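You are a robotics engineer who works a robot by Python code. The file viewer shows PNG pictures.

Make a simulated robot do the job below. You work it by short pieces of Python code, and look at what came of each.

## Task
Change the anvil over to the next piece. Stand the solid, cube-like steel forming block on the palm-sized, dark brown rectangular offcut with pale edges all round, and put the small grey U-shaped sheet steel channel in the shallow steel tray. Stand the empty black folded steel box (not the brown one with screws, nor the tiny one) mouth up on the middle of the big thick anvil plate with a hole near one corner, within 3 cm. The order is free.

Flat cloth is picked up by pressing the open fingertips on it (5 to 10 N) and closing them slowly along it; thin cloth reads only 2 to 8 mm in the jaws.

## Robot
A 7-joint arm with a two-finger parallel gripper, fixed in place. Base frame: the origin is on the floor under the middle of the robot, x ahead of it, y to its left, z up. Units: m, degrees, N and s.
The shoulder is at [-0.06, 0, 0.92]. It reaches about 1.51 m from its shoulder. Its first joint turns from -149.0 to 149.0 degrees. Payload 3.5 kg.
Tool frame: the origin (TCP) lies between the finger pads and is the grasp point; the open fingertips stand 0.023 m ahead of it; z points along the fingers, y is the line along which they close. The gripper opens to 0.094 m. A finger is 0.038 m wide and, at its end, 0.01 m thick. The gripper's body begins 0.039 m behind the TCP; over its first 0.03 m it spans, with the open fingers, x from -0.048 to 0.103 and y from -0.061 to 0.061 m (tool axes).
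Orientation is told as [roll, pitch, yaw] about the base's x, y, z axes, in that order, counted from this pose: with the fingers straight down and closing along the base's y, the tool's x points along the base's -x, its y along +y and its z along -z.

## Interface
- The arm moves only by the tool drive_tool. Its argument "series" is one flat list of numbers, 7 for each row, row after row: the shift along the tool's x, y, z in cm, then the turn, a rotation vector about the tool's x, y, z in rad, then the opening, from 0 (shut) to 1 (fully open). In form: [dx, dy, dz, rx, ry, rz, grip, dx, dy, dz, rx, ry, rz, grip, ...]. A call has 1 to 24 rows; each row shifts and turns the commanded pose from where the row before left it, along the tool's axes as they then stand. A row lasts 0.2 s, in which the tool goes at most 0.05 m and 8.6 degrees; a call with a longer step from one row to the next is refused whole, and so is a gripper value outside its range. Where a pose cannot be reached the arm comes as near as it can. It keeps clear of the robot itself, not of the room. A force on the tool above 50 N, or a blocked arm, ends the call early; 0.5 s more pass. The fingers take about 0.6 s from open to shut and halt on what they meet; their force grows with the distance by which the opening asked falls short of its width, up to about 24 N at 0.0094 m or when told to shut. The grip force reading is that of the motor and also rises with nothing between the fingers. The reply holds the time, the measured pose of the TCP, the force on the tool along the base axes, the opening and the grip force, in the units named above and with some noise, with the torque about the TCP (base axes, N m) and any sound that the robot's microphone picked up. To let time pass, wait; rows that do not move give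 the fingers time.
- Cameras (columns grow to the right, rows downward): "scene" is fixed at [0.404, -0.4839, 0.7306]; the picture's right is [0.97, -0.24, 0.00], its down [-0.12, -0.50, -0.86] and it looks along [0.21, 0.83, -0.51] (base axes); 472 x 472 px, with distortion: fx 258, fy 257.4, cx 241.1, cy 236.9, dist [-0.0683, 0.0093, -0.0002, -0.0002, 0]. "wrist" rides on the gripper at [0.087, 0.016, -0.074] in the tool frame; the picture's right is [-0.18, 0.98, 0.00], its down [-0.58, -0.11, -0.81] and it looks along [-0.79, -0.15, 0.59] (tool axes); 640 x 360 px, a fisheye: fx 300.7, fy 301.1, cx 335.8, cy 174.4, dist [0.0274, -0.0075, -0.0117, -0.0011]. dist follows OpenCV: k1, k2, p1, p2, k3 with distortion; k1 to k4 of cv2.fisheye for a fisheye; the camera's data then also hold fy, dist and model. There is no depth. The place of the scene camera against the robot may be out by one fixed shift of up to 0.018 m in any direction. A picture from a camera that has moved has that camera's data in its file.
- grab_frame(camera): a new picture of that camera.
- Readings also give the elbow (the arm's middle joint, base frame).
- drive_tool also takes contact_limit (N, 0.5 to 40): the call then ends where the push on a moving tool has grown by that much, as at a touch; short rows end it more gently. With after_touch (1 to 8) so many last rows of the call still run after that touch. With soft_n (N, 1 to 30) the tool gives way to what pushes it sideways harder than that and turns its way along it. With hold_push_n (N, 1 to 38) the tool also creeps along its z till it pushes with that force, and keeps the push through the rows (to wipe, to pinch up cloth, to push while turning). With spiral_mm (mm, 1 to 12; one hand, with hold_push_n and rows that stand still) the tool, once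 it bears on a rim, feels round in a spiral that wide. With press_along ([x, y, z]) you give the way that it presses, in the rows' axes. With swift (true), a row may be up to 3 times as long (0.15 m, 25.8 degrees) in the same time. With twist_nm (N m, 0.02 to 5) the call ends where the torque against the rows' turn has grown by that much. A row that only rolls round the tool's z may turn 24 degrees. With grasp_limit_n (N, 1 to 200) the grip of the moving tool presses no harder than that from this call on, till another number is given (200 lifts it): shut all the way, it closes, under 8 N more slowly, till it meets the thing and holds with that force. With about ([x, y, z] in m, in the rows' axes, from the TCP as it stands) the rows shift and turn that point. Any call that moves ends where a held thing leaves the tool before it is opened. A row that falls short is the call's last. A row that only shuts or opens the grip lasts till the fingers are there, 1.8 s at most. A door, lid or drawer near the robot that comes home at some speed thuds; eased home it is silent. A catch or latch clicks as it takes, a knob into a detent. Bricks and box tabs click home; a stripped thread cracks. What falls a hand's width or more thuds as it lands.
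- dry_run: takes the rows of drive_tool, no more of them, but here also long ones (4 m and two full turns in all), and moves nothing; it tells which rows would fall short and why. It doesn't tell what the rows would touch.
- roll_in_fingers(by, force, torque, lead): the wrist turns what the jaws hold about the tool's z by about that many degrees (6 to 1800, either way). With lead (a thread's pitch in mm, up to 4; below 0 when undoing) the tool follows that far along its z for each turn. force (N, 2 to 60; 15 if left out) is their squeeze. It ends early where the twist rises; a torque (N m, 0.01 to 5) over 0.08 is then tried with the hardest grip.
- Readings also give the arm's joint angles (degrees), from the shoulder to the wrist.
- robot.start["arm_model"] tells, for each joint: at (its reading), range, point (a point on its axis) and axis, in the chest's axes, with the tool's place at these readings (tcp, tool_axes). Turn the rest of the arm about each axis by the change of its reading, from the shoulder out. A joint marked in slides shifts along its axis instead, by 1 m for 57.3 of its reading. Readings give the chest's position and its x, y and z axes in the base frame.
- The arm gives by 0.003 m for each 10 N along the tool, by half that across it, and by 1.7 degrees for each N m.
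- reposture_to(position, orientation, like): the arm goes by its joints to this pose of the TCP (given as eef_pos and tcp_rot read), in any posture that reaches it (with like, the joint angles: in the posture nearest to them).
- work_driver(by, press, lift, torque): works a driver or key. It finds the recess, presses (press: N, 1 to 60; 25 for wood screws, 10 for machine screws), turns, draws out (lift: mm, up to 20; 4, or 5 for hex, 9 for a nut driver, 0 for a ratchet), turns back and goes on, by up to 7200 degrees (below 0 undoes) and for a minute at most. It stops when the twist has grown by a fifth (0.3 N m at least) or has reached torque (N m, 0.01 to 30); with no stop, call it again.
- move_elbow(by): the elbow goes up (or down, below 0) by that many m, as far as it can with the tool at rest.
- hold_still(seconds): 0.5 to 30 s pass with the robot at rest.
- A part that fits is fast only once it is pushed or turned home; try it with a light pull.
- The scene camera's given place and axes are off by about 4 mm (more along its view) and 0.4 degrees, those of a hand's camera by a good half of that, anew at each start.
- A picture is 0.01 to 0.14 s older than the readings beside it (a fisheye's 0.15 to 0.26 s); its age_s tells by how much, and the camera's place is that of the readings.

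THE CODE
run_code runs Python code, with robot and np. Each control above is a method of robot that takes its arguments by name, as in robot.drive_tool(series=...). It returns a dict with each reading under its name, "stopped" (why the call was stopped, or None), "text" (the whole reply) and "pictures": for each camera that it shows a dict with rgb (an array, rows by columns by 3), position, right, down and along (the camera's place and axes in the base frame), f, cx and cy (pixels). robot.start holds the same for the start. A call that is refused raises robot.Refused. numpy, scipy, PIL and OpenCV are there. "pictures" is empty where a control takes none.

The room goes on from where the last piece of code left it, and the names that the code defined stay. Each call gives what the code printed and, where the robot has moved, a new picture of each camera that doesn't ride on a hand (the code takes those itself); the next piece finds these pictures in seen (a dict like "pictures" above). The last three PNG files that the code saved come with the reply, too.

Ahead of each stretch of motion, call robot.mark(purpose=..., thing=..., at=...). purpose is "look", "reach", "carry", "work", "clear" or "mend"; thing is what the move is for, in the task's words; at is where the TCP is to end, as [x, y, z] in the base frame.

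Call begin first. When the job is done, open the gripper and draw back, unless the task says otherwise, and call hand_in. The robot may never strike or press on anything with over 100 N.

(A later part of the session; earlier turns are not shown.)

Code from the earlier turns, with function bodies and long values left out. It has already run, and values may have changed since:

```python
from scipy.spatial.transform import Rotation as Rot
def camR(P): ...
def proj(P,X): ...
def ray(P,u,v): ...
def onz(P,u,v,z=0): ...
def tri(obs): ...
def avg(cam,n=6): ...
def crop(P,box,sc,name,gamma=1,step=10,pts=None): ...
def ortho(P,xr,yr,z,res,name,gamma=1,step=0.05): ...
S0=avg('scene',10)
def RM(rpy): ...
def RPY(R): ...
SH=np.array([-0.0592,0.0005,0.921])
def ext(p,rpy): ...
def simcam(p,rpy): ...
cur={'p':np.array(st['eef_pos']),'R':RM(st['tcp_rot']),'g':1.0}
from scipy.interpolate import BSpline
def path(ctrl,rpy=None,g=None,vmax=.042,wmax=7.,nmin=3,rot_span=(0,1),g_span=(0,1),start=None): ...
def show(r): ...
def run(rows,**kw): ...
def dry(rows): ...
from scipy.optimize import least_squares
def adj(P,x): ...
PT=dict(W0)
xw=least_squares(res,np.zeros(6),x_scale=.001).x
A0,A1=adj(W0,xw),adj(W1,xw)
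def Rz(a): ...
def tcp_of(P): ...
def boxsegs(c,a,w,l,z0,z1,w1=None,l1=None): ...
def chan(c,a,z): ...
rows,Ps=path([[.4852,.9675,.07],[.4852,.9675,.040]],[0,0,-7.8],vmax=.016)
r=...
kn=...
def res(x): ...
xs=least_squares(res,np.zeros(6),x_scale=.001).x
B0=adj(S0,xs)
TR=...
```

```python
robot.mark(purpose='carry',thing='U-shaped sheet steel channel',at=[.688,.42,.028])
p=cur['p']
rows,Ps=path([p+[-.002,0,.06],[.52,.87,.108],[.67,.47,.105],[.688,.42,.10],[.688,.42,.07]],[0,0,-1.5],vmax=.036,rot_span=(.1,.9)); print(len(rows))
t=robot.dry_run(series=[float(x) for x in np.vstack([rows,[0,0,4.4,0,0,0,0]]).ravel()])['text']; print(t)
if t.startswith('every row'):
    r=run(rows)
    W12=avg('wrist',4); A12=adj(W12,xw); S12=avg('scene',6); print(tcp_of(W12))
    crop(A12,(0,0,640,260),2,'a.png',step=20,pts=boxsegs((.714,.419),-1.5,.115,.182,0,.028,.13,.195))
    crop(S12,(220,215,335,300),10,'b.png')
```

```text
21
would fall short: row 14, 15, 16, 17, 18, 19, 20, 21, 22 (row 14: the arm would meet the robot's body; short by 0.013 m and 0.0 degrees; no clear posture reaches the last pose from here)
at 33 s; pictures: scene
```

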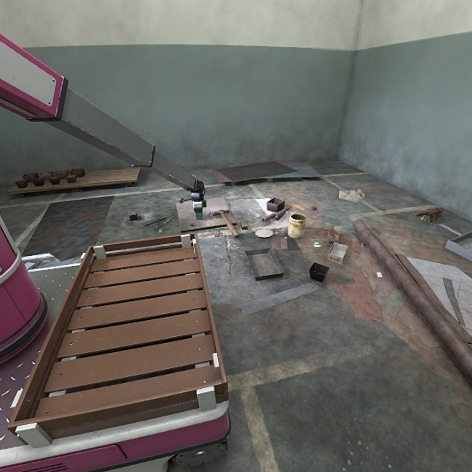

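```python
def poses2rows(L):
    rows=[];p,R=cur['p'],cur['R']
    for q,rpy in L:
        Q=RM(rpy) if np.ndim(rpy)==1 else rpy; q=np.array(q,float)
        rows.append(np.r_[100*R.T@(q-p),Rot.from_matrix(R.T@Q).as_rotvec(),cur['g']]);p,R=q,Q
    return np.array(rows)
def test(q,rpy,zup=.3):
    L=[(cur['p']+[0,0,.2],cur['R']),([q[0],q[1],zup],rpy),(q,rpy)]
    return robot.dry_run(series=[float(x) for x in poses2rows(L).ravel()])['text']
for q,rpy in[((.688,.42,.026),[0,0,-1.5]),((.688,.46,.026),[0,0,-1.5]),((.741,.46,.026),[0,0,178.5]),((.741,.42,.026),[0,0,178.5]),((.741,.375,.026),[0,0,178.5]),((.714,.485,.026),[0,0,-91.5]),((.714,.352,.026),[0,0,88.5]),((.78,.46,.026),[0,0,0]),((.80,.42,.026),[0,0,0]),((.714,.53,.026),[0,0,0]),((.714,.57,.026),[0,0,0]),((.917,.28,.035),[0,0,42]),((.917,.28,.035),[0,-20,42]),((.917,.28,.035),[0,-20,-48])]:
    print(q,rpy,test(q,rpy))
```

```text
(0.688, 0.42, 0.026) [0, 0, -1.5] would fall short: row 3 (row 3: the arm would meet the robot's body; short by 0.114 m and 0.0 degrees; no clear posture reaches the last pose from here)
(0.688, 0.46, 0.026) [0, 0, -1.5] would fall short: row 3 (row 3: the arm would meet the robot's body; short by 0.1 m and 0.0 degrees; no clear posture reaches the last pose from here)
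(0.741, 0.46, 0.026) [0, 0, 178.5] would fall short: row 2, 3 (row 2: joint 7 at its end (1 is at the shoulder); short by 0.153 m and 47.0 degrees; no clear posture reaches the last pose from here)
(0.741, 0.42, 0.026) [0, 0, 178.5] would fall short: row 2, 3 (row 2: joint 7 at its end (1 is at the shoulder); short by 0.152 m and 45.0 degrees; no clear posture reaches the last pose from here)
(0.741, 0.375, 0.026) [0, 0, 178.5] would fall short: row 2, 3 (row 2: joint 7 at its end (1 is at the shoulder); short by 0.161 m and 44.0 degrees; no clear posture reaches the last pose from here)
(0.714, 0.485, 0.026) [0, 0, -91.5] would fall short: row 3 (row 3: the arm would meet the robot's body; short by 0.075 m and 0.0 degrees; no clear posture reaches the last pose from here)
(0.714, 0.352, 0.026) [0, 0, 88.5] would fall short: row 3 (row 3: the arm would meet the robot's body; short by 0.12 m and 0.0 degrees; no clear posture reaches the last pose from here)
(0.78, 0.46, 0.026) [0, 0, 0] would fall short: row 3 (row 3: the arm would meet the robot's body; short by 0.044 m and 0.0 degrees; no clear posture reaches the last pose from here)
(0.8, 0.42, 0.026) [0, 0, 0] would fall short: row 3 (row 3: the arm would meet the robot's body; short by 0.043 m and 0.0 degrees; no clear posture reaches the last pose from here)
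(0.714, 0.53, 0.026) [0, 0, 0] would fall short: row 3 (row 3: the arm would meet the robot's body; short by 0.057 m and 0.0 degrees; no clear posture reaches the last pose from here)
(0.714, 0.57, 0.026) [0, 0, 0] would fall short: row 3 (row 3: the arm would meet the robot's body; short by 0.041 m and 0.0 degrees; no clear posture reaches the last pose from here)
(0.917, 0.28, 0.035) [0, 0, 42] every row is in reach
(0.917, 0.28, 0.035) [0, -20, 42] would fall short: row 3 (row 3: the arm would meet the robot's body; short by 0.041 m and 0.0 degrees; no clear posture reaches the last pose from here)
(0.917, 0.28, 0.035) [0, -20, -48] would fall short: row 3 (row 3: the arm would meet the robot's body; short by 0.021 m and 0.0 degrees; no clear posture reaches the last pose from here; it does with the tool turned by [11.0, 10.0, 0.0] degrees about the base axes)
at 33 s; pictures: scene
```

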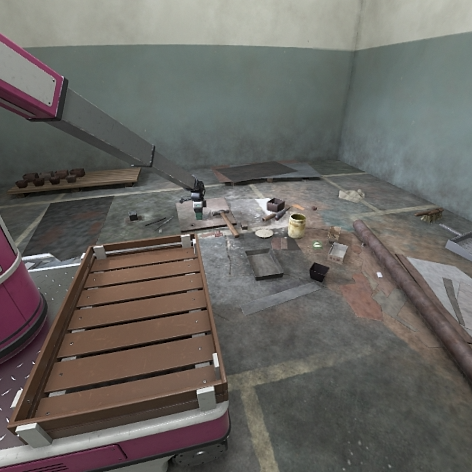

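```python
from scipy.optimize import minimize
def j2(p,R):
    w=np.array(p)-0.172*R[:,2]-SH; return np.degrees(np.arctan2(np.hypot(w[0],w[1]),-w[2]))
# channel in tool frame
prof=np.array([(.011,-.006),(-.002,.0275),(-.052,.0275),(-.0715,-.006)])
pp=np.concatenate([np.linspace(prof[i],prof[i+1],7) for i in range(3)])
CH=np.array([[x,y,z] for x,z in pp for y in(-.028,.028)]); COM=np.array([-.029,0,.0175])
FI=np.array([[x,s*y,z] for x in(-.019,0,.019) for s in(1,-1) for y,z in((.028,.023),(.045,.023),(.047,.01),(.05,0),(.052,-.02))])
TC=np.array([.714,.419,0]);TQ=Rz(-1.5)
def clr(X):
    q=(X-TC)@TQ; z=q[:,2]; f=np.clip(z/.028,0,1)
    d=np.minimum(.0575+.0075*f-abs(q[:,0]),.091+.0065*f-abs(q[:,1]))
    return np.maximum(d,z-.029)
out=[]
for y0 in(-90,-45,0,30,60,90,120,150,180):
  for wt in(0,):
    def un(x): return x[:3]/100,RM([x[3]*10,x[4]*10,y0])
    def con(x):
        p,R=un(x); C=CH@R.T+p; F=FI@R.T+p; q=(C-TC)@TQ
        return np.r_[j2(p,R)-54.72,100*(clr(C)-.005),100*(clr(F)-.005),100*(C[:,2]-.001),100*(.06-abs(q[:,0])),100*(.093-abs(q[:,1]))]
    f=minimize(lambda x:100*(un(x)[1]@COM+un(x)[0])[2],[72,46,8,0,0],constraints={'type':'ineq','fun':con},method='SLSQP',options={'maxiter':300})
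    p,R=un(f.x); print(y0,f.success,p,(f.x[3:]*10).round(1),'COM z %.1f cm'%f.fun,'low %.3f'%(CH@R.T+p)[:,2].min(),'tilt %.0f'%np.degrees(np.arccos(-R[2,2])))
```

```text
-90 True [0.737  0.4906 0.0563] [-25.1  -3.4] COM z 4.2 cm low 0.020 tilt 25
-45 True [0.7132 0.483  0.0699] [-36.2  22.9] COM z 4.6 cm low 0.014 tilt 42
0 True [0.7132 0.4805 0.0705] [-12.   40.8] COM z 3.9 cm low 0.012 tilt 42
30 True [0.7131 0.4585 0.0773] [ 3.2 43.1] COM z 4.5 cm low 0.021 tilt 43
60 True [0.7241 0.4443 0.0758] [15.6 40.5] COM z 4.4 cm low 0.016 tilt 43
90 True [0.7404 0.4393 0.0671] [32.7 28.2] COM z 4.0 cm low 0.009 tilt 42
120 True [0.7416 0.4414 0.0679] [39.  13.7] COM z 4.8 cm low 0.018 tilt 41
150 True [0.7448 0.4524 0.0641] [24.6 -4.8] COM z 5.1 cm low 0.028 tilt 25
180 True [0.7617 0.4684 0.0556] [ 10.3 -11.1] COM z 4.4 cm low 0.024 tilt 15
at 33 s; pictures: none, as the robot has not moved
```

```python
pc=np.array([(-.038,.0337),(-.025,0),(.025,0),(.0445,.0337)])
ppc=np.concatenate([np.linspace(pc[i],pc[i+1],7) for i in range(3)])
CHc=np.array([[x,y,z] for x,z in ppc for y in(-.028,.028)]); COMc=np.array([.002,0,.010])
def grasp(phi,depth,xoff):
    # wall's top edge lies 'depth' above the fingertips and at tool x = xoff
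    R=RM([0,-phi,0]); top=np.array([-.038,0,.0337]); return top-R@[xoff,0,.023-depth],R
def solve(phi,depth,xoff,y0,m=.004):
    pg,Rg=grasp(phi,depth,xoff); CH=(CHc-pg)@Rg; COM=(COMc-pg)@Rg
    def un(x): return x[:3]/100,Rot.from_euler('xyz',[x[3]*10,x[4]*10,0],degrees=True).as_matrix()@Rz(y0)@Rg
    def con(x):
        p,R=un(x); C=CH@R.T+p; F=FI@R.T+p; q=(C-TC)@TQ
        return np.r_[j2(p,R)-54.68,100*(clr(C)-m),100*(clr(F)-m),100*(C[:,2]-.001),100*(F[:,2]-.004),100*(.062-abs(q[:,0])),100*(.095-abs(q[:,1]))]
    best=None
    for x0 in([76,46,5,0,0],[73,49,5,0,0],[72,45,4,0,0]):
        f=minimize(lambda x:100*(un(x)[1]@COM+un(x)[0])[2]+.05*(x[3]**2+x[4]**2),x0,constraints={'type':'ineq','fun':con},method='SLSQP',options={'maxiter':300})
        if con(f.x).min()>-.01 and (best is None or f.fun<best.fun): best=f
    f=best; p,R=un(f.x)
    print(phi,depth,xoff,y0,p,RPY(R).round(1),'chan tilt',(f.x[3:]*10).round(0),'fall %.1f cm'%(100*(R@COM+p)[2]-1.1),'low %.3f'%(CH@R.T+p)[:,2].min())
    return p,R
for y0 in(178.5,-91.5):
    for phi in(15,25,35):
        for depth,xoff in((.018,.012),(.024,.010)): solve(phi,depth,xoff,y0)
```

```text
15 0.018 0.012 178.5 [0.7595 0.4638 0.0475] [ 14.2 -20.  174.9] chan tilt [-13.   6.] fall 0.9 cm low 0.001
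15 0.024 0.01 178.5 [0.7597 0.464  0.0468] [ 15.1 -20.3 174.7] chan tilt [-14.   6.] fall 1.4 cm low 0.006
25 0.018 0.012 178.5 [0.7625 0.4655 0.0469] [  6.3 -24.9 175.8] chan tilt [-6.  0.] fall 0.3 cm low 0.001
25 0.024 0.01 178.5 [0.7608 0.4662 0.0475] [  9.5 -21.1 174.5] chan tilt [-9. -3.] fall 0.8 cm low 0.003
35 0.018 0.012 178.5 [0.7658 0.4642 0.0476] [  1.3 -33.6 177.8] chan tilt [-1. -1.] fall 0.1 cm low 0.001
35 0.024 0.01 178.5 [0.7635 0.4651 0.0463] [  5.1 -29.8 175.5] chan tilt [-5. -5.] fall 0.4 cm low 0.001
15 0.018 0.012 -91.5 [0.7382 0.4942 0.0571] [-15.3  -6.7 -89.7] chan tilt [ 8. 15.] fall 1.2 cm low 0.003
15 0.024 0.01 -91.5 [0.7384 0.494  0.0572] [-15.5  -6.3 -89.8] chan tilt [ 9. 15.] fall 1.8 cm low 0.008
25 0.018 0.012 -91.5 [0.7361 0.4985 0.0565] [-11.3 -15.8 -88.4] chan tilt [ 9. 11.] fall 0.8 cm low 0.001
25 0.024 0.01 -91.5 [0.7325 0.494  0.0516] [-22.3 -16.6 -84.9] chan tilt [ 8. 21.] fall 1.2 cm low 0.001
35 0.018 0.012 -91.5 [0.7355 0.5037 0.0573] [ -9.8 -25.9 -87.2] chan tilt [9. 9.] fall 0.7 cm low 0.001
35 0.024 0.01 -91.5 [0.7351 0.4985 0.0543] [-14.9 -23.5 -85.5] chan tilt [11. 13.] fall 1.0 cm low 0.001
at 33 s; pictures: none, as the robot has not moved
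```

```python
PTa=adj(PT,xw)
def ony(u,v,y):
    d=ray(PTa,u,v); o=PTa['position']; return o+d*(y-o[1])/d[1]
def pair(a,b,w=.056):
    f=least_squares(lambda x:np.r_[proj(PTa,[x[0],x[1]-w/2,x[2]])-a,proj(PTa,[x[0],x[1]+w/2,x[2]])-b],[0,0,0.]); return f.x,f.fun
print('wall top',pair((254.5,169),(419,149)),'foot',pair((277,122),(405,105)))
pF,RF=solve(28,.019,.011,178.5,m=.005)
Cc=np.array([.5115,.9645,.013]); pg,Rg=grasp(28,.019,.011); pG=Cc+Rz(-7.8)@pg; RG=Rz(-7.8)@Rg; print(pG,RPY(RG))
L=[(pG,RG),(pG+[0,0,.07],RG),([.66,.72,.15],[2,-28,85]),(pF+[0,0,.07],RF),(pF,RF),(pF-[0,0,.001],RF),(pF-[0,0,.002],RF),(pF-[0,0,.004],RF),(pF-[0,0,.02],RF)]
print(robot.dry_run(series=[float(x) for x in poses2rows(L).ravel()])['text'])
```

```text
wall top (array([ 0.0081, -0.0005, -0.0091]), array([-0.0146, -0.1133,  0.0117,  0.1048])) foot (array([-0.0022, -0.    ,  0.0245]), array([ 0.0516,  0.3134, -0.0332, -0.2994]))
28 0.019 0.011 178.5 [0.7619 0.4643 0.0473] [  6.2 -26.4 175.6] chan tilt [-6. -1.] fall 0.3 cm low 0.001
[0.4816 0.9686 0.0554] [ -0.  -28.   -7.8]
would fall short: row 9 (row 9: the arm would meet the robot's body; short by 0.018 m and 0.0 degrees; no clear posture reaches the last pose from here)
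at 33 s; pictures: scene
```

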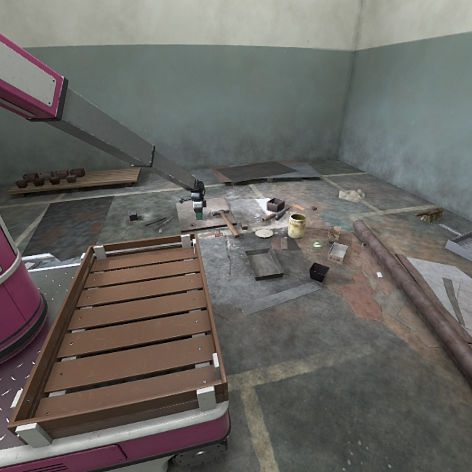

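```python
top=cur['p']+cur['R']@[.0081,0,-.0091]; pG=top-RG@[.0105,0,.0035]; print(pG)
robot.mark(purpose='reach',thing='U-shaped sheet steel channel',at=[float(v) for v in pG])
r=run([[0,0,0,0,0,0,.76]])
rows,Ps=path([pG],RG,wmax=8); print(len(rows))
# keep the low fingertip corner rising all the way
p,R=cur['p'],cur['R']
for w_ in rows:
    p=p+R@w_[:3]/100;R=R@Rot.from_rotvec(w_[3:6]).as_matrix(); print((p+R@[.019,0,.023])[2].round(4),end=' ')
if r['grip_width']>.066:
    r=run(rows)
    W12=avg('wrist',3); crop(W12,(180,0,500,200),4,'a.png',step=20); print(tcp_of(W12))
```

```text
[0.4842 0.9683 0.0578]
{'time_s': 33.9, 'eef_pos': [0.4846, 0.9683, 0.0401], 'tcp_rot': [0.1, 0.2, -8.0], 'wrist_force': [-0.1, -0.8, 0.0], 'torque': [0.0, 0.0, -0.01], 'grip_width': 0.0713, 'gripper_force': 0.0, 'joint angles': [-60.6, 57.6, 21.9, 22.6, 0.4, -57.5, 68.3], 'stopped': None}
   mean force: [-0.2, -0.21, 0.07]
   joints allow a turn about the tool's z of: [100.0, -240.0]
7
0.0177 0.0189 0.0212 0.0238 0.0263 0.028 0.0286 {'time_s': 35.6, 'eef_pos': [0.4835, 0.9676, 0.0584], 'tcp_rot': [0.4, -28.1, -7.9], 'wrist_force': [0.3, 0.9, 0.0], 'torque': [0.0, 0.0, 0.02], 'grip_width': 0.0713, 'gripper_force': 0.0, 'joint angles': [-64.6, 56.8, 21.2, 21.9, -34.1, -52.7, 92.6], 'stopped': None}
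   joints allow a turn about the tool's z of: [80.0, -260.0]
[0.4835 0.9683 0.0553]
at 36 s; pictures: scene, a.png
```

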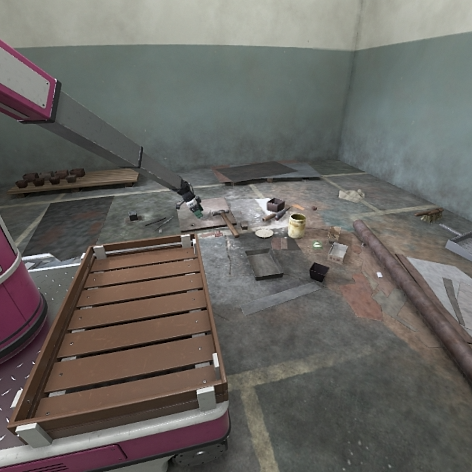

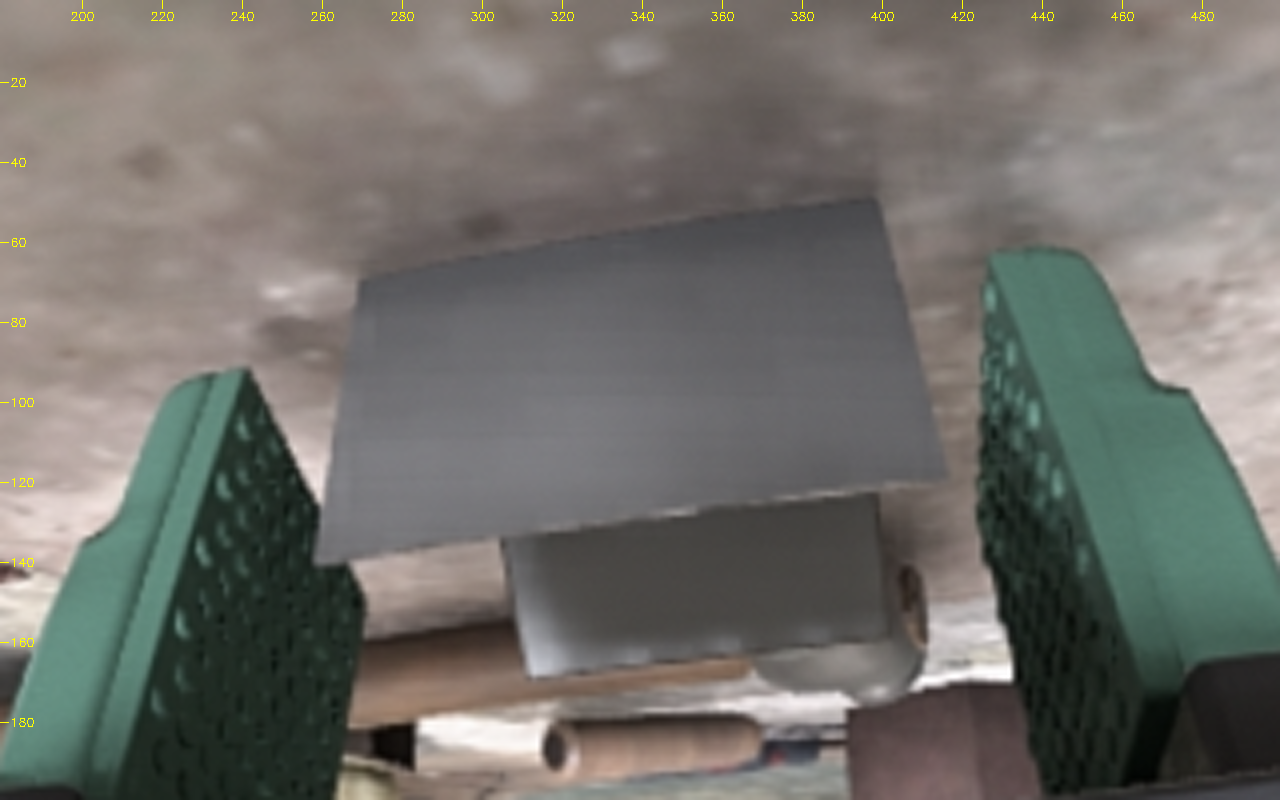

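```python
wt,wf=pair((258,140.5),(415.5,119)),pair((269,69.5),(398.5,48.5)); print(wt,wf,pair((311,168.5),(401,160)))
if wt[0][0]<.015 and wt[0][2]<.008:
    r=run([[0,0,0,0,0,0,0]],grasp_limit_n=200)
    W13=avg('wrist',3); crop(W13,(180,0,500,200),4,'a.png',step=20); print(tcp_of(W13))
```

```text
(array([0.0111, 0.0002, 0.0017]), array([-0.04  , -0.2528,  0.0257,  0.2366])) (array([0.0164, 0.0004, 0.0391]), array([-0.0315, -0.1485,  0.0155,  0.1432])) (array([-0.0617, -0.0004,  0.0426]), array([ 0.112 ,  0.95  , -0.1042, -0.9211]))
{'time_s': 36.5, 'eef_pos': [0.4836, 0.9678, 0.0581], 'tcp_rot': [0.2, -28.0, -7.9], 'wrist_force': [-0.8, 0.3, 0.3], 'torque': [0.02, 0.04, 0.0], 'grip_width': 0.0548, 'gripper_force': 24.0, 'joint angles': [-64.6, 56.8, 21.2, 21.9, -34.2, -52.8, 92.6], 'stopped': None}
   mean force: [0.04, -0.05, -0.01]
   joints allow a turn about the tool's z of: [80.0, -260.0]
[0.4836 0.9679 0.0566]
at 36 s; pictures: scene, a.png
```

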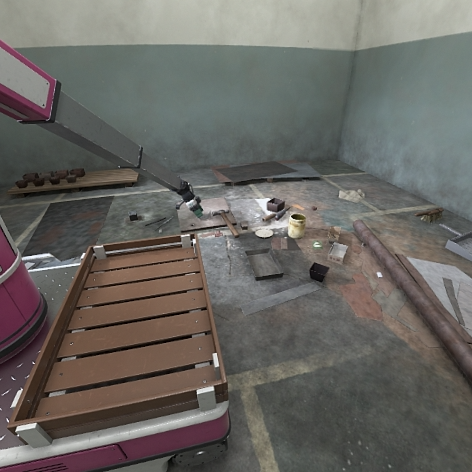

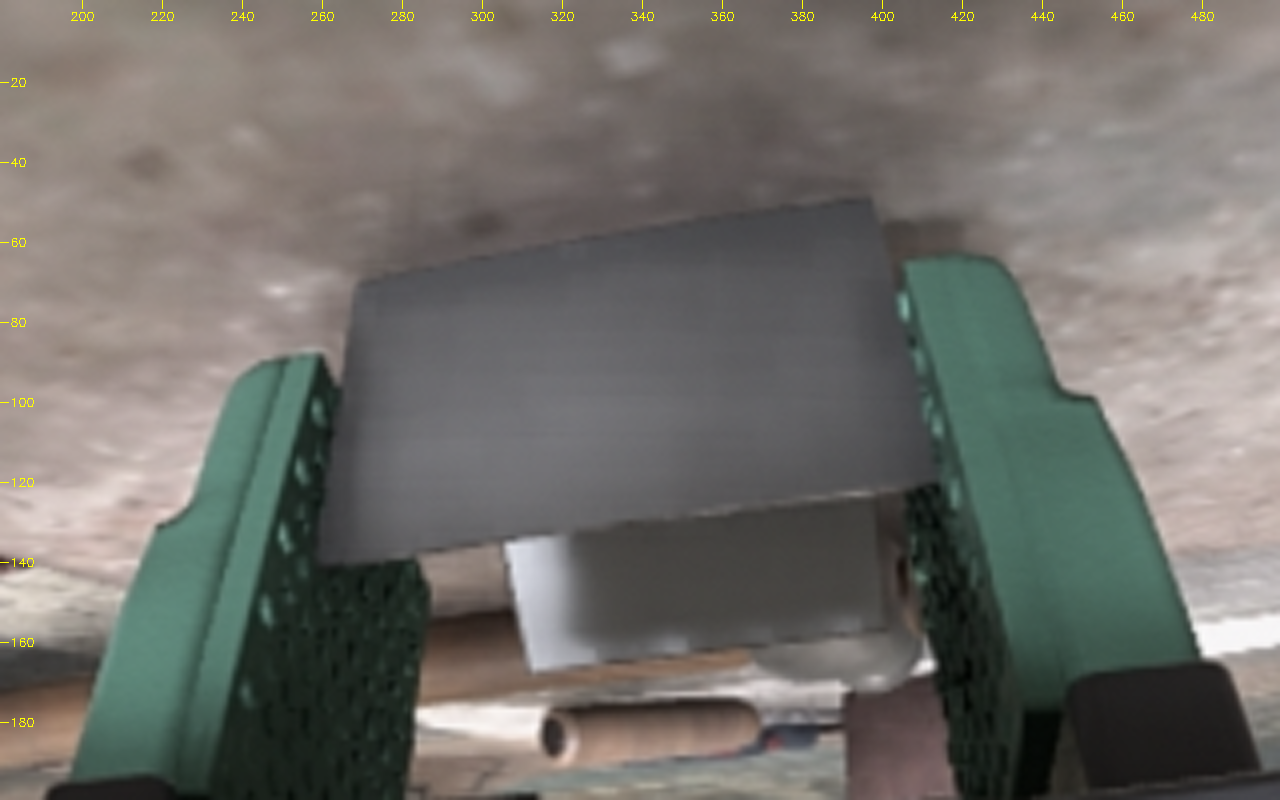

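```python
def path_rpy(ctrl,rpy1,n,rot_span=(0,1),g=None,g_span=(0,1),ease=2.0):
    c=cur; C=np.array([c['p']]+[np.array(q,float) for q in ctrl]); k=min(2,len(C)-1)
    t=np.r_[[0]*k,np.linspace(0,1,len(C)-k+1),[1]*k]
    D=BSpline(t,C,k)(np.linspace(0,1,600)); L=np.r_[0,np.cumsum(np.linalg.norm(np.diff(D,axis=0),axis=1))]
    i=np.arange(n); w=np.minimum(1,np.minimum((i+.8)/ease,(n-i-.3)/ease)); s=np.cumsum(w)/w.sum()
    Ps=np.stack([np.interp(s*L[-1],L,D[:,j]) for j in range(3)],1); e0=RPY(c['R']); e1=np.array(rpy1,float)
    if e0[2]<-150: e0[2]+=360
    g1=c['g'] if g is None else g
    rows=[];p,R=c['p'],c['R']
    for q,ss in zip(Ps,s):
        Q=RM(e0+(e1-e0)*np.clip((ss-rot_span[0])/(rot_span[1]-rot_span[0]),0,1))
        gg=c['g']+(g1-c['g'])*np.clip((ss-g_span[0])/(g_span[1]-g_span[0]),0,1)
        rows.append(np.r_[100*R.T@(q-p),Rot.from_matrix(R.T@Q).as_rotvec(),gg]);p,R=q,Q
    rows=np.array(rows); print('max step cm',np.linalg.norm(rows[:,:3],axis=1).max().round(2),'deg',np.degrees(np.linalg.norm(rows[:,3:6],axis=1).max()).round(2))
    return rows
robot.mark(purpose='carry',thing='U-shaped sheet steel channel',at=[float(v) for v in pF])
p=cur['p']
rows,Ps=path([p+[-.002,0,.04],p+[0,-.006,.062]],[0,-28,-4],vmax=.022,rot_span=(.6,1)); r=run(rows)
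W14=avg('wrist',2); crop(W14,(180,0,500,200),3,'a.png',step=20)
rows=path_rpy([[.56,.86,.13],[.745,.52,.13],pF+[-.002,-.002,.052]],RPY(RF),24); dry(rows)
```

```text
{'time_s': 37.9, 'eef_pos': [0.4838, 0.9619, 0.1202], 'tcp_rot': [0.0, -28.0, -4.1], 'wrist_force': [-0.2, -0.1, -2.1], 'torque': [-0.02, 0.02, -0.03], 'grip_width': 0.0548, 'gripper_force': 24.3, 'joint angles': [-64.4, 58.9, 20.0, 20.7, -33.2, -52.8, 87.5], 'stopped': None}
   joints allow a turn about the tool's z of: [80.0, -260.0]
max step cm 2.56 deg 8.12
every row is in reach
at 38 s; pictures: scene, a.png
```

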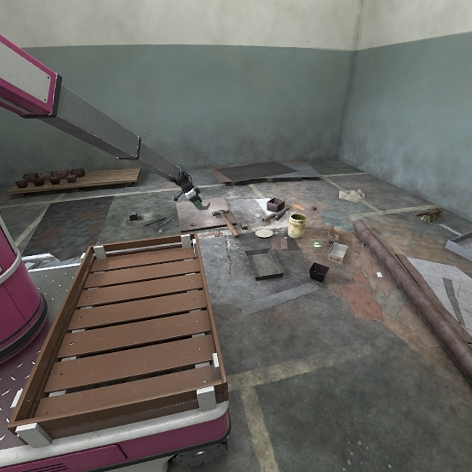

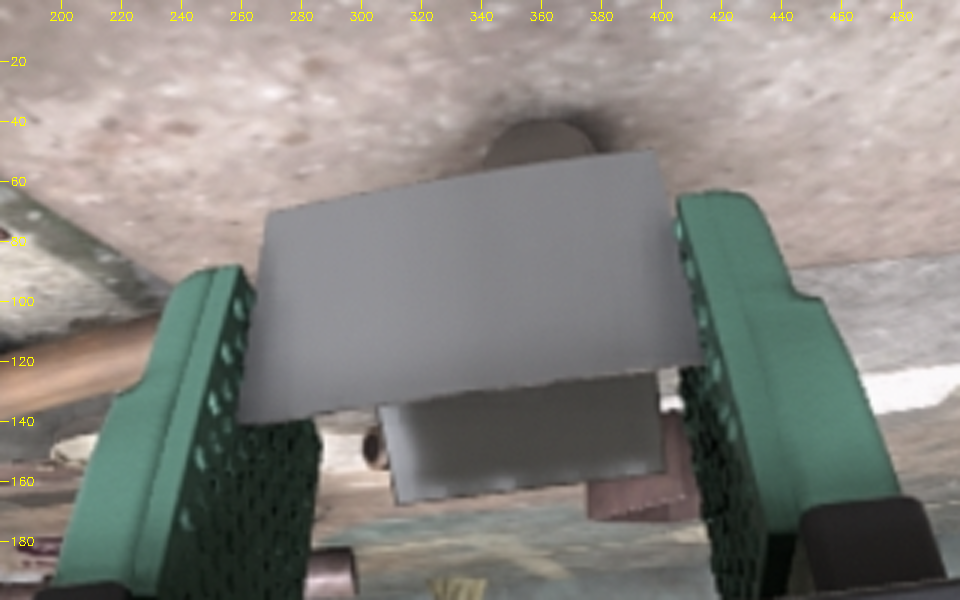

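```python
r=run(rows)
W15=avg('wrist',4); A15=adj(W15,xw); S15=avg('scene',8); B15=adj(S15,xs); print(tcp_of(W15))
tsg=boxsegs((.714,.419),-1.5,.115,.182,0,.028,.13,.195)
crop(A15,(0,0,640,260),2,'a.png',step=20,pts=tsg)
crop(B15,(220,205,335,295),10,'b.png',pts=tsg)
```

```text
{'time_s': 43.0, 'eef_pos': [0.7601, 0.4628, 0.0984], 'tcp_rot': [6.5, -26.6, 175.6], 'wrist_force': [-0.7, -0.1, -0.1], 'torque': [0.02, 0.01, 0.01], 'grip_width': 0.0548, 'gripper_force': 24.2, 'joint angles': [-27.9, 56.8, 19.1, 19.7, 8.3, -82.9, -152.0], 'stopped': None}
   joints allow a turn about the tool's z of: [320.0, -20.0]
[0.7602 0.4636 0.1   ]
at 43 s; pictures: scene, a.png, b.png
```

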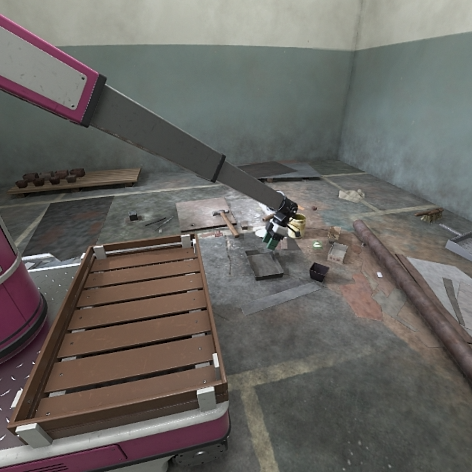

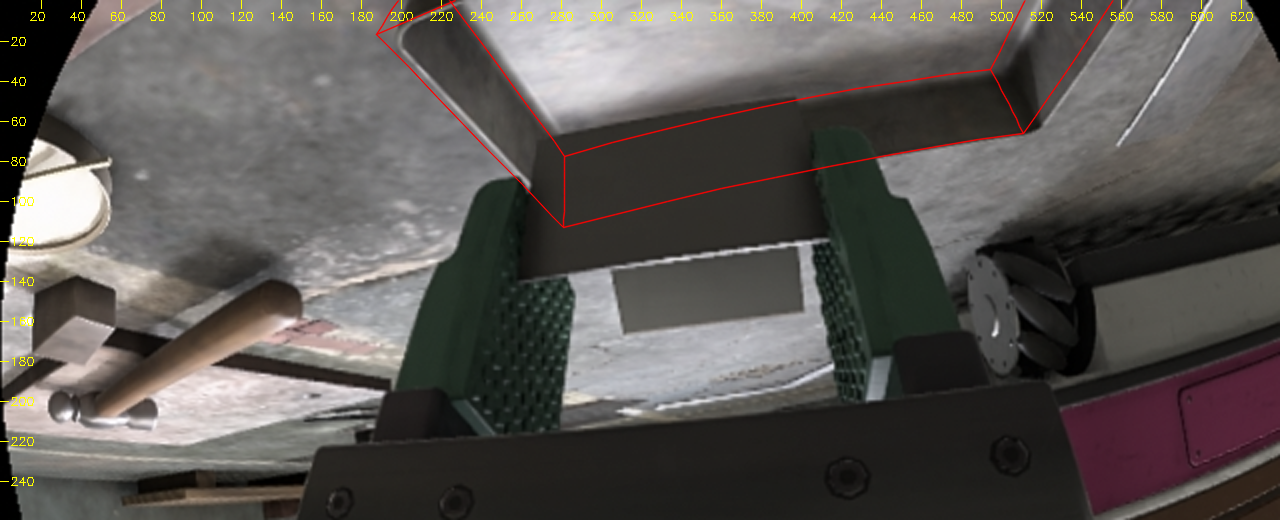

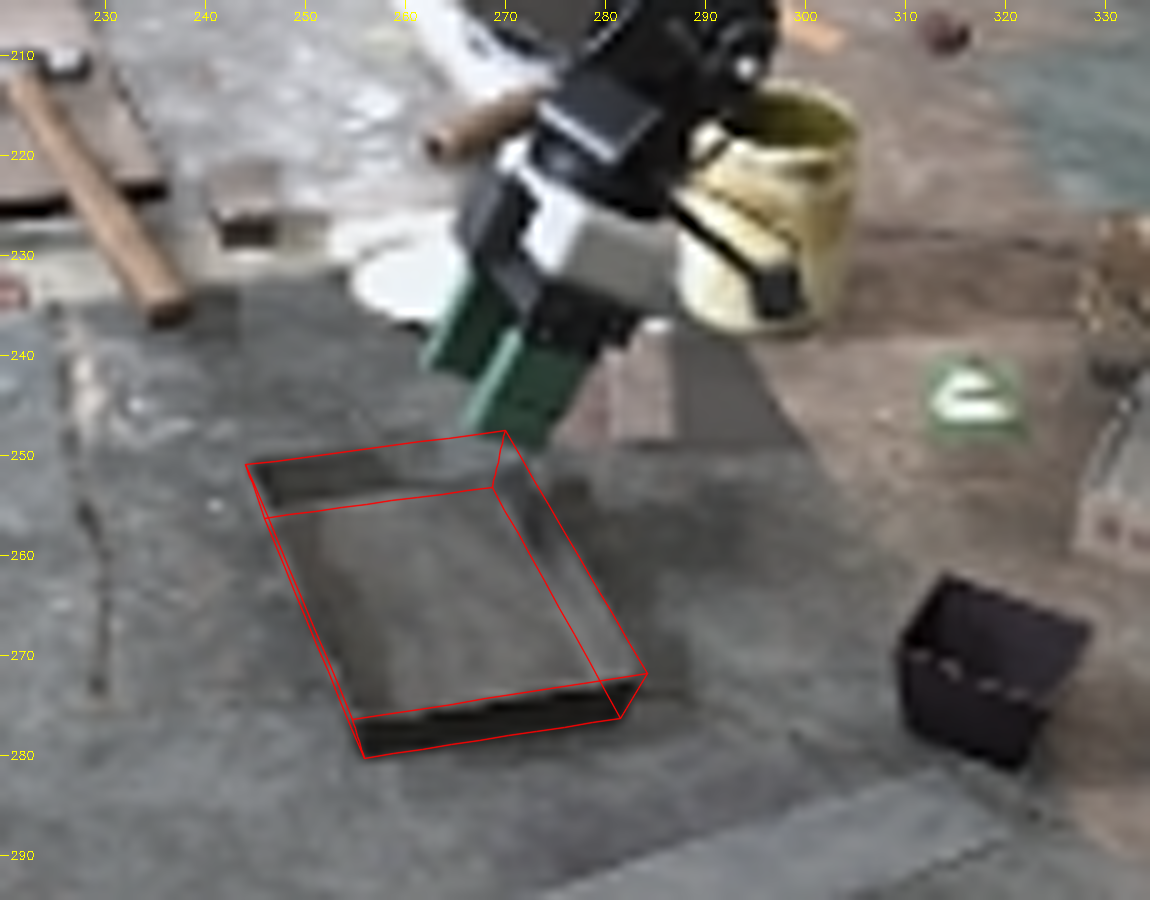

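```python
print(onz(A15,198,16,.028),onz(A15,263,92,.028),onz(A15,222,2,.028))
pF2=pF+[0,-.002,-.002]
prof=np.array([(.0111,.0017),(.0164,.0391),(.0164-.05*np.cos(np.radians(28.7)),.0391+.05*np.sin(np.radians(28.7))),(-.0617,.0426)])
CH=np.array([[x,y,z] for x,z in prof for y in(-.028,.028)]); print(CH@RF.T+pF2, clr(FI@RF.T+pF2+[0,.002,0]).min(), j2(pF2,RF))
rows,Ps=path([pF2+[-.001,0,.03],pF2],RF,vmax=.0055); print(len(rows)); dry(rows)
r=run(rows,contact_limit=3.5)
W16=avg('wrist',3); A16=adj(W16,xw); crop(A16,(0,0,640,260),2,'a.png',step=20,gamma=.7)
```

```text
[0.779  0.5107 0.028 ] [0.6932 0.5157 0.028 ] [0.7808 0.4973 0.028 ]
[[ 0.7718  0.4893  0.0361]
 [ 0.7702  0.4336  0.0416]
 [ 0.7597  0.4862  0.0005]
 [ 0.7582  0.4305  0.0059]
 [ 0.7098  0.4874 -0.0014]
 [ 0.7082  0.4317  0.004 ]
 [ 0.6884  0.4913  0.0321]
 [ 0.6868  0.4356  0.0375]] 0.0030000000590940344 54.580137163642384
13
every row is in reach
{'time_s': 46.4, 'eef_pos': [0.7639, 0.4635, 0.0487], 'tcp_rot': [5.8, -26.5, 176.1], 'wrist_force': [-0.1, -0.5, 0.7], 'torque': [0.0, 0.03, 0.0], 'grip_width': 0.0548, 'gripper_force': 24.0, 'joint angles': [-27.8, 54.9, 20.0, 20.5, 8.7, -80.8, -153.0], 'stopped': "stopped in row 13: the force on the tool changed by as much as was asked; the commanded pose now lies on the row's line, as far along as the tool got"}
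   joints allow a turn about the tool's z of: [320.0, -20.0]
   stopped in row 13: the force on the tool changed by as much as was asked; the commanded pose now lies on the row's line, as far along as the tool got
at 46 s; pictures: scene, a.png
```

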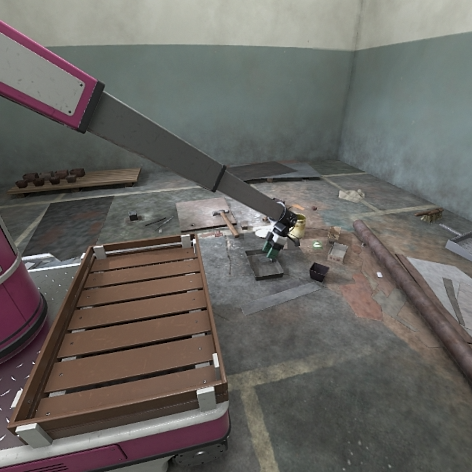

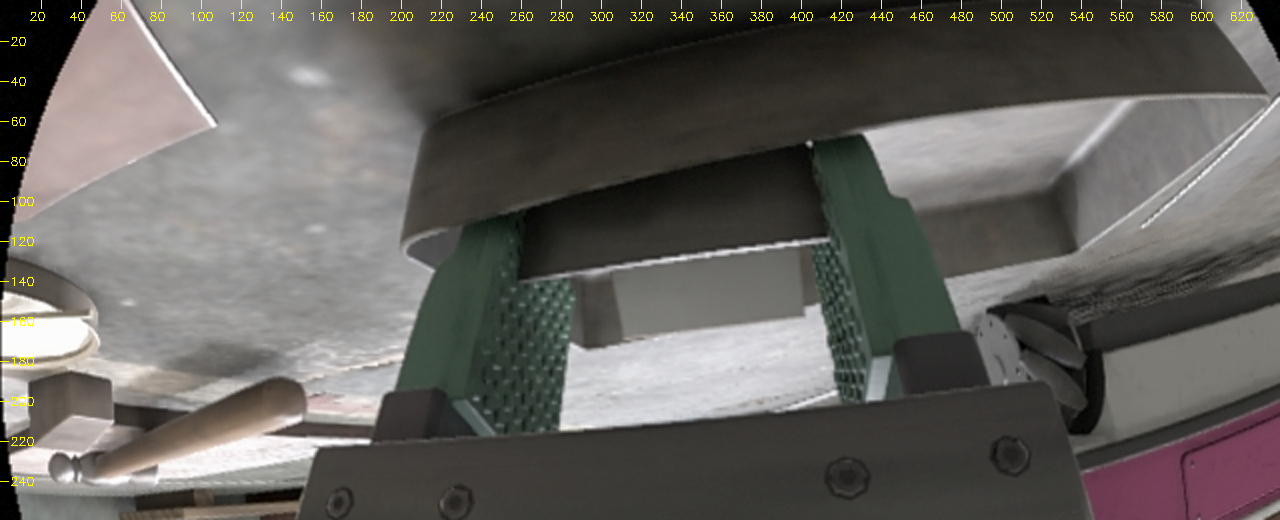

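```python
robot.mark(purpose='clear',thing='U-shaped sheet steel channel',at=[.765,.462,.10])
r=run([[0,0,0,0,0,0,.69]])
p=cur['p']
if r['grip_width']>.06:
    rows,Ps=path([p+[0,-.001,.03],p+[.004,-.003,.055]],vmax=.02); r=run(rows)
    W17=avg('wrist',3); A17=adj(W17,xw); crop(A17,(0,0,640,260),2,'a.png',step=20,gamma=.8)
    S17=avg('scene',6); crop(adj(S17,xs),(220,205,335,295),10,'b.png')
RB=RM([0,-22,132.3]); pB=np.array([.917,.2817,.040]); pP=np.array([.522,1.044,.055]); RP=RM([0,-22,61])
print(ext(pP,[0,-22,61]),j2(pB,RB))
print(robot.dry_run(series=[float(x) for x in poses2rows([(pB-.075*RB[:,2],RB),(pB,RB),(pB+[0,0,.09],RB),(pP+[0,0,.07],RP),(pP-[0,0,.006],RP)]).ravel()])['text'])
```

```text
{'time_s': 46.9, 'eef_pos': [0.7638, 0.4636, 0.0484], 'tcp_rot': [6.0, -26.1, 176.0], 'wrist_force': [0.7, -0.1, 0.2], 'torque': [0.01, -0.05, 0.0], 'grip_width': 0.0651, 'gripper_force': 0.0, 'joint angles': [-27.9, 54.9, 19.9, 20.5, 8.4, -80.4, -152.8], 'stopped': None}
   mean force: [-0.05, 0.03, 0.5]
   joints allow a turn about the tool's z of: [320.0, -20.0]
{'time_s': 48.4, 'eef_pos': [0.7687, 0.461, 0.104], 'tcp_rot': [6.0, -26.1, 176.0], 'wrist_force': [-0.3, -0.2, 0.6], 'torque': [0.0, -0.04, -0.03], 'grip_width': 0.0651, 'gripper_force': 0.0, 'joint angles': [-27.6, 57.0, 19.1, 19.7, 8.2, -82.6, -152.7], 'stopped': None}
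   joints allow a turn about the tool's z of: [320.0, -20.0]
1.3327014599505647 55.40155568399714
every row is in reach
at 48 s; pictures: scene, a.png, b.png
```

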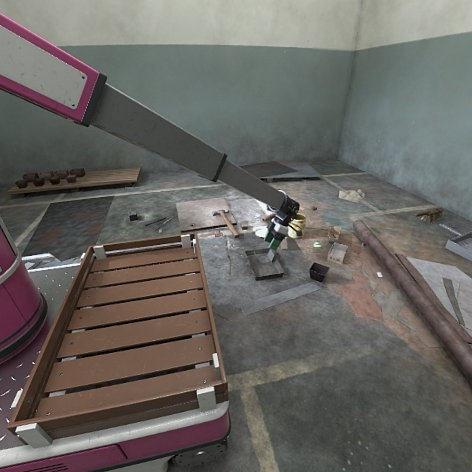

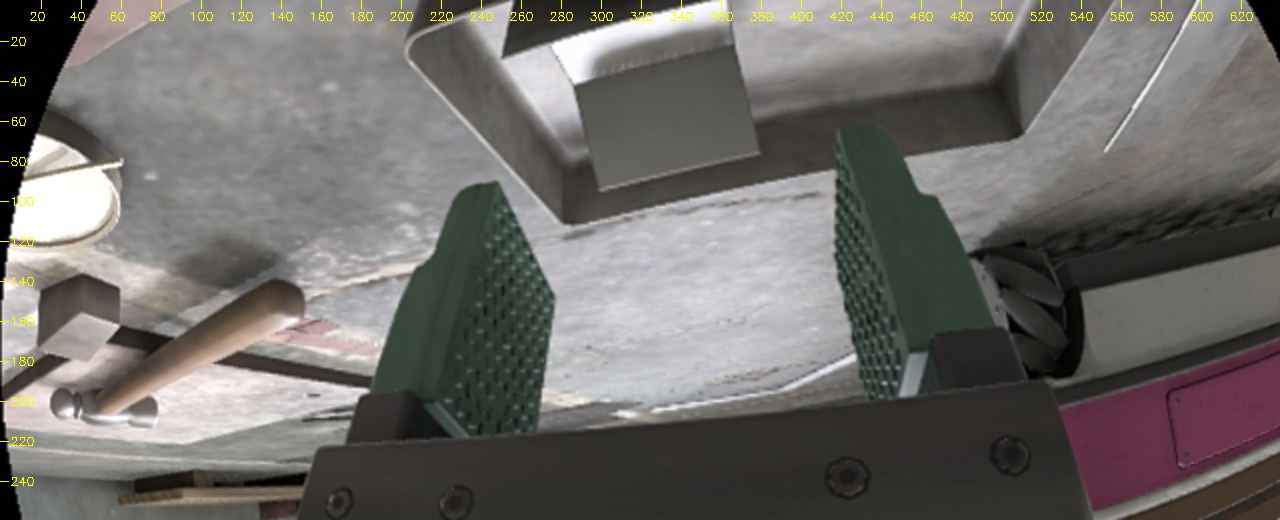

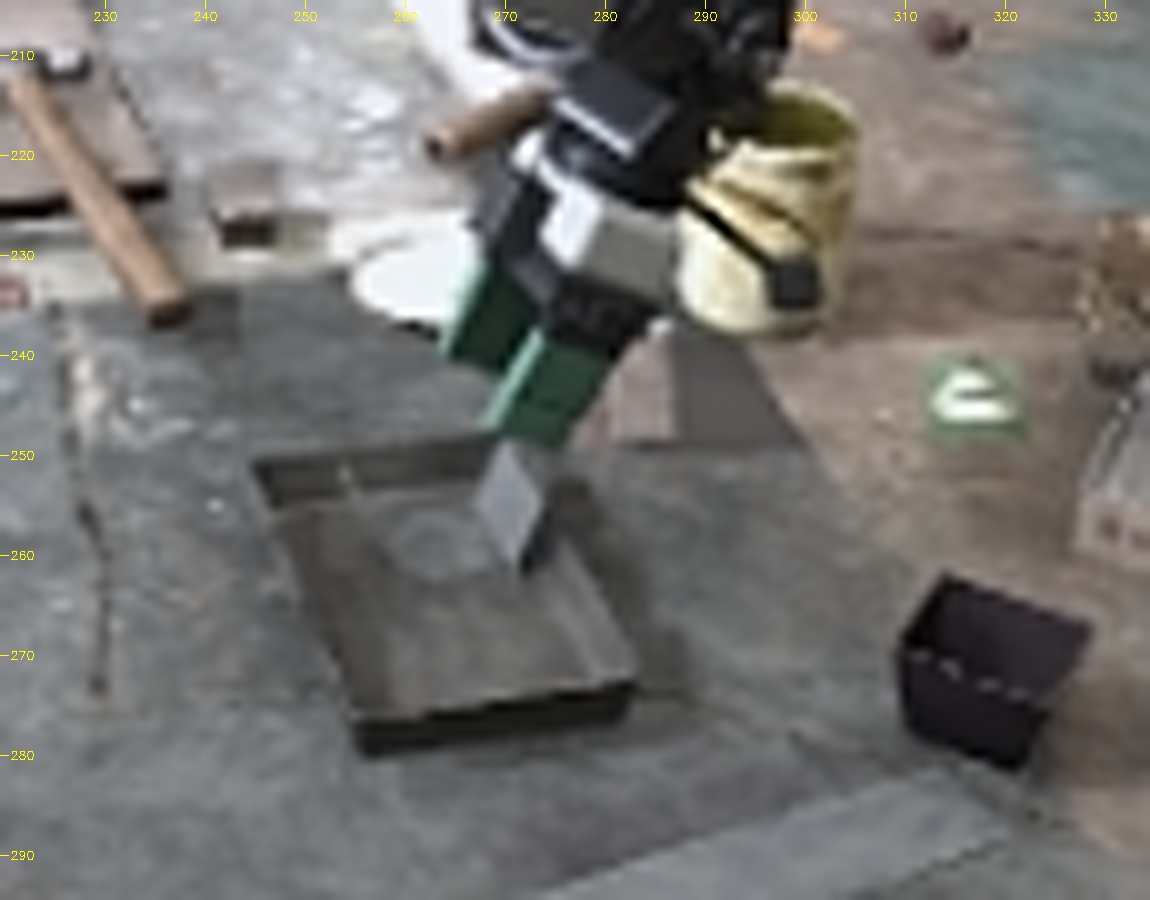

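```python
robot.mark(purpose='reach',thing='empty black folded steel box',at=[float(v) for v in pB])
rows,Ps=path([[.81,.42,.125],[.925,.275,.13],pB-.072*RB[:,2]],RB,g=1,g_span=(0,.4)); print(len(rows)); r=run(rows)
W18=avg('wrist',4); A18=adj(W18,xw); print(tcp_of(W18))
crop(A18,(140,0,560,240),3,'a.png',step=20,gamma=.7,pts=boxsegs((.917,.2817),42.3,.05,.053,0,.048,.063,.0675))
```

```text
10
{'time_s': 50.8, 'eef_pos': [0.9343, 0.2601, 0.1056], 'tcp_rot': [-0.1, -22.0, 132.2], 'wrist_force': [0.6, 1.1, 0.0], 'torque': [-0.01, 0.0, -0.04], 'grip_width': 0.0932, 'gripper_force': 0.1, 'joint angles': [-11.6, 58.3, 19.9, 20.4, 20.0, -70.9, -129.3], 'stopped': None}
   joints allow a turn about the tool's z of: [300.0, -40.0]
[0.9337 0.261  0.1057]
at 51 s; pictures: scene, a.png
```

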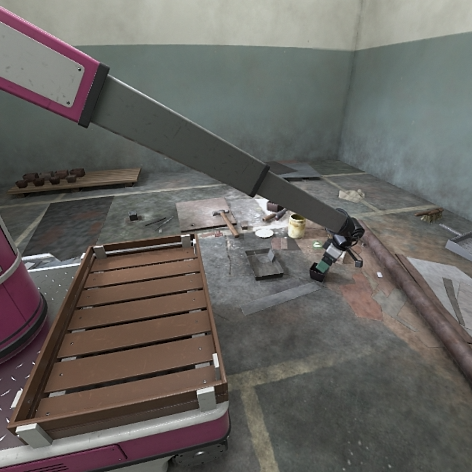

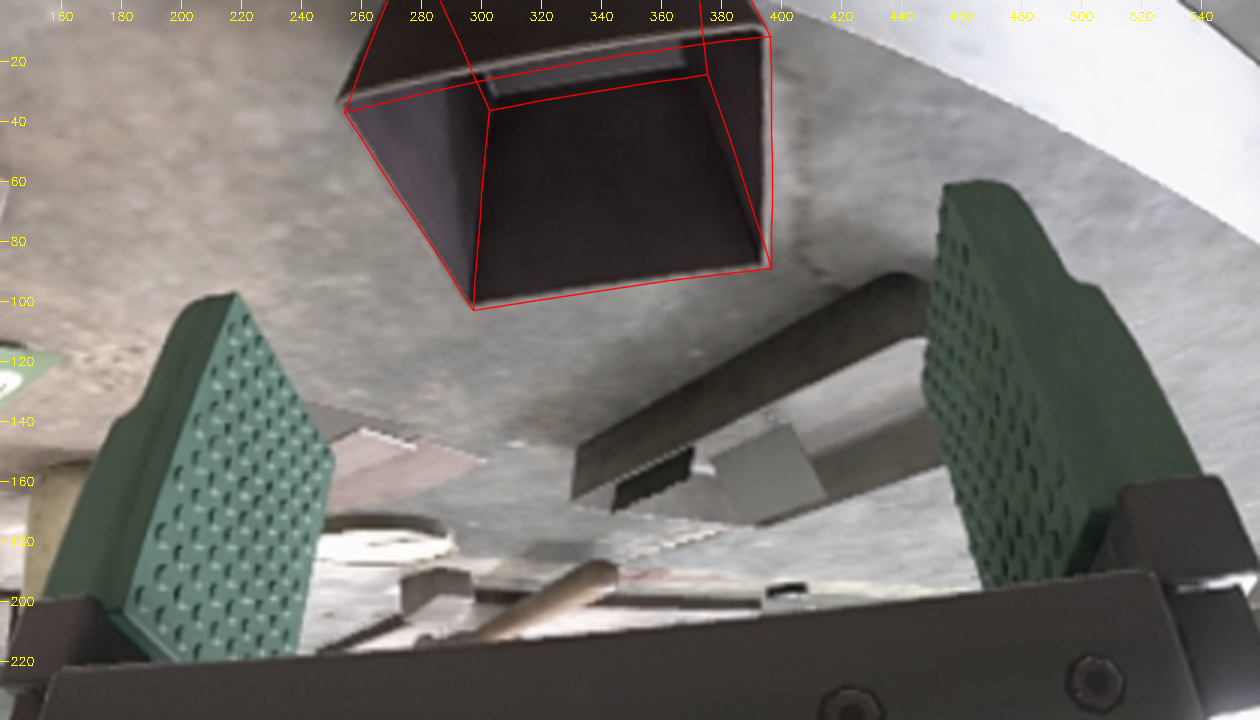

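```python
T=np.array([onz(A18,*q,.048) for q in((251.5,33.5),(394.5,8.5),(395.5,88),(296,102))]); print(T,T.mean(0))
pB=np.r_[T.mean(0)[:2],.041]
rows,Ps=path([pB],RB,vmax=.018); r=run(rows)
if not r['stopped'] and abs(r['wrist_force'][2])<4:
    r=run([[0,0,0,0,0,0,0]],grasp_limit_n=20)
    W19=avg('wrist',2); crop(W19,(100,0,600,260),3,'a.png',step=20,gamma=.7); print(tcp_of(W19))
ortho(A1,(.28,.78),(.78,1.32),.014,.0005,'b.png')
ortho(adj(S17,xs),(.28,.78),(.78,1.32),.014,.0005,'c.png')
```

```text
[[0.9649 0.2761 0.048 ]
 [0.9182 0.2346 0.048 ]
 [0.8722 0.2851 0.048 ]
 [0.9187 0.3272 0.048 ]] [0.9185 0.2807 0.048 ]
{'time_s': 52.5, 'eef_pos': [0.9175, 0.2817, 0.0437], 'tcp_rot': [-0.2, -21.8, 132.3], 'wrist_force': [-0.4, -0.4, 1.1], 'torque': [0.05, -0.03, -0.02], 'grip_width': 0.0932, 'gripper_force': 0.0, 'joint angles': [-12.9, 55.6, 20.6, 21.2, 20.7, -68.0, -129.3], 'stopped': None}
   joints allow a turn about the tool's z of: [300.0, -40.0]
{'time_s': 53.9, 'eef_pos': [0.9176, 0.2817, 0.0437], 'tcp_rot': [0.2, -22.2, 132.2], 'wrist_force': [0.1, -0.3, 0.0], 'torque': [0.05, 0.0, 0.01], 'grip_width': 0.0637, 'gripper_force': 18.5, 'joint angles': [-12.8, 55.6, 20.7, 21.2, 20.7, -68.4, -129.2], 'stopped': None}
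   mean force: [-0.1, 0.12, -0.08]
   joints allow a turn about the tool's z of: [300.0, -40.0]
[0.9179 0.2809 0.0406]
at 54 s; pictures: scene, a.png, b.png, c.png
```

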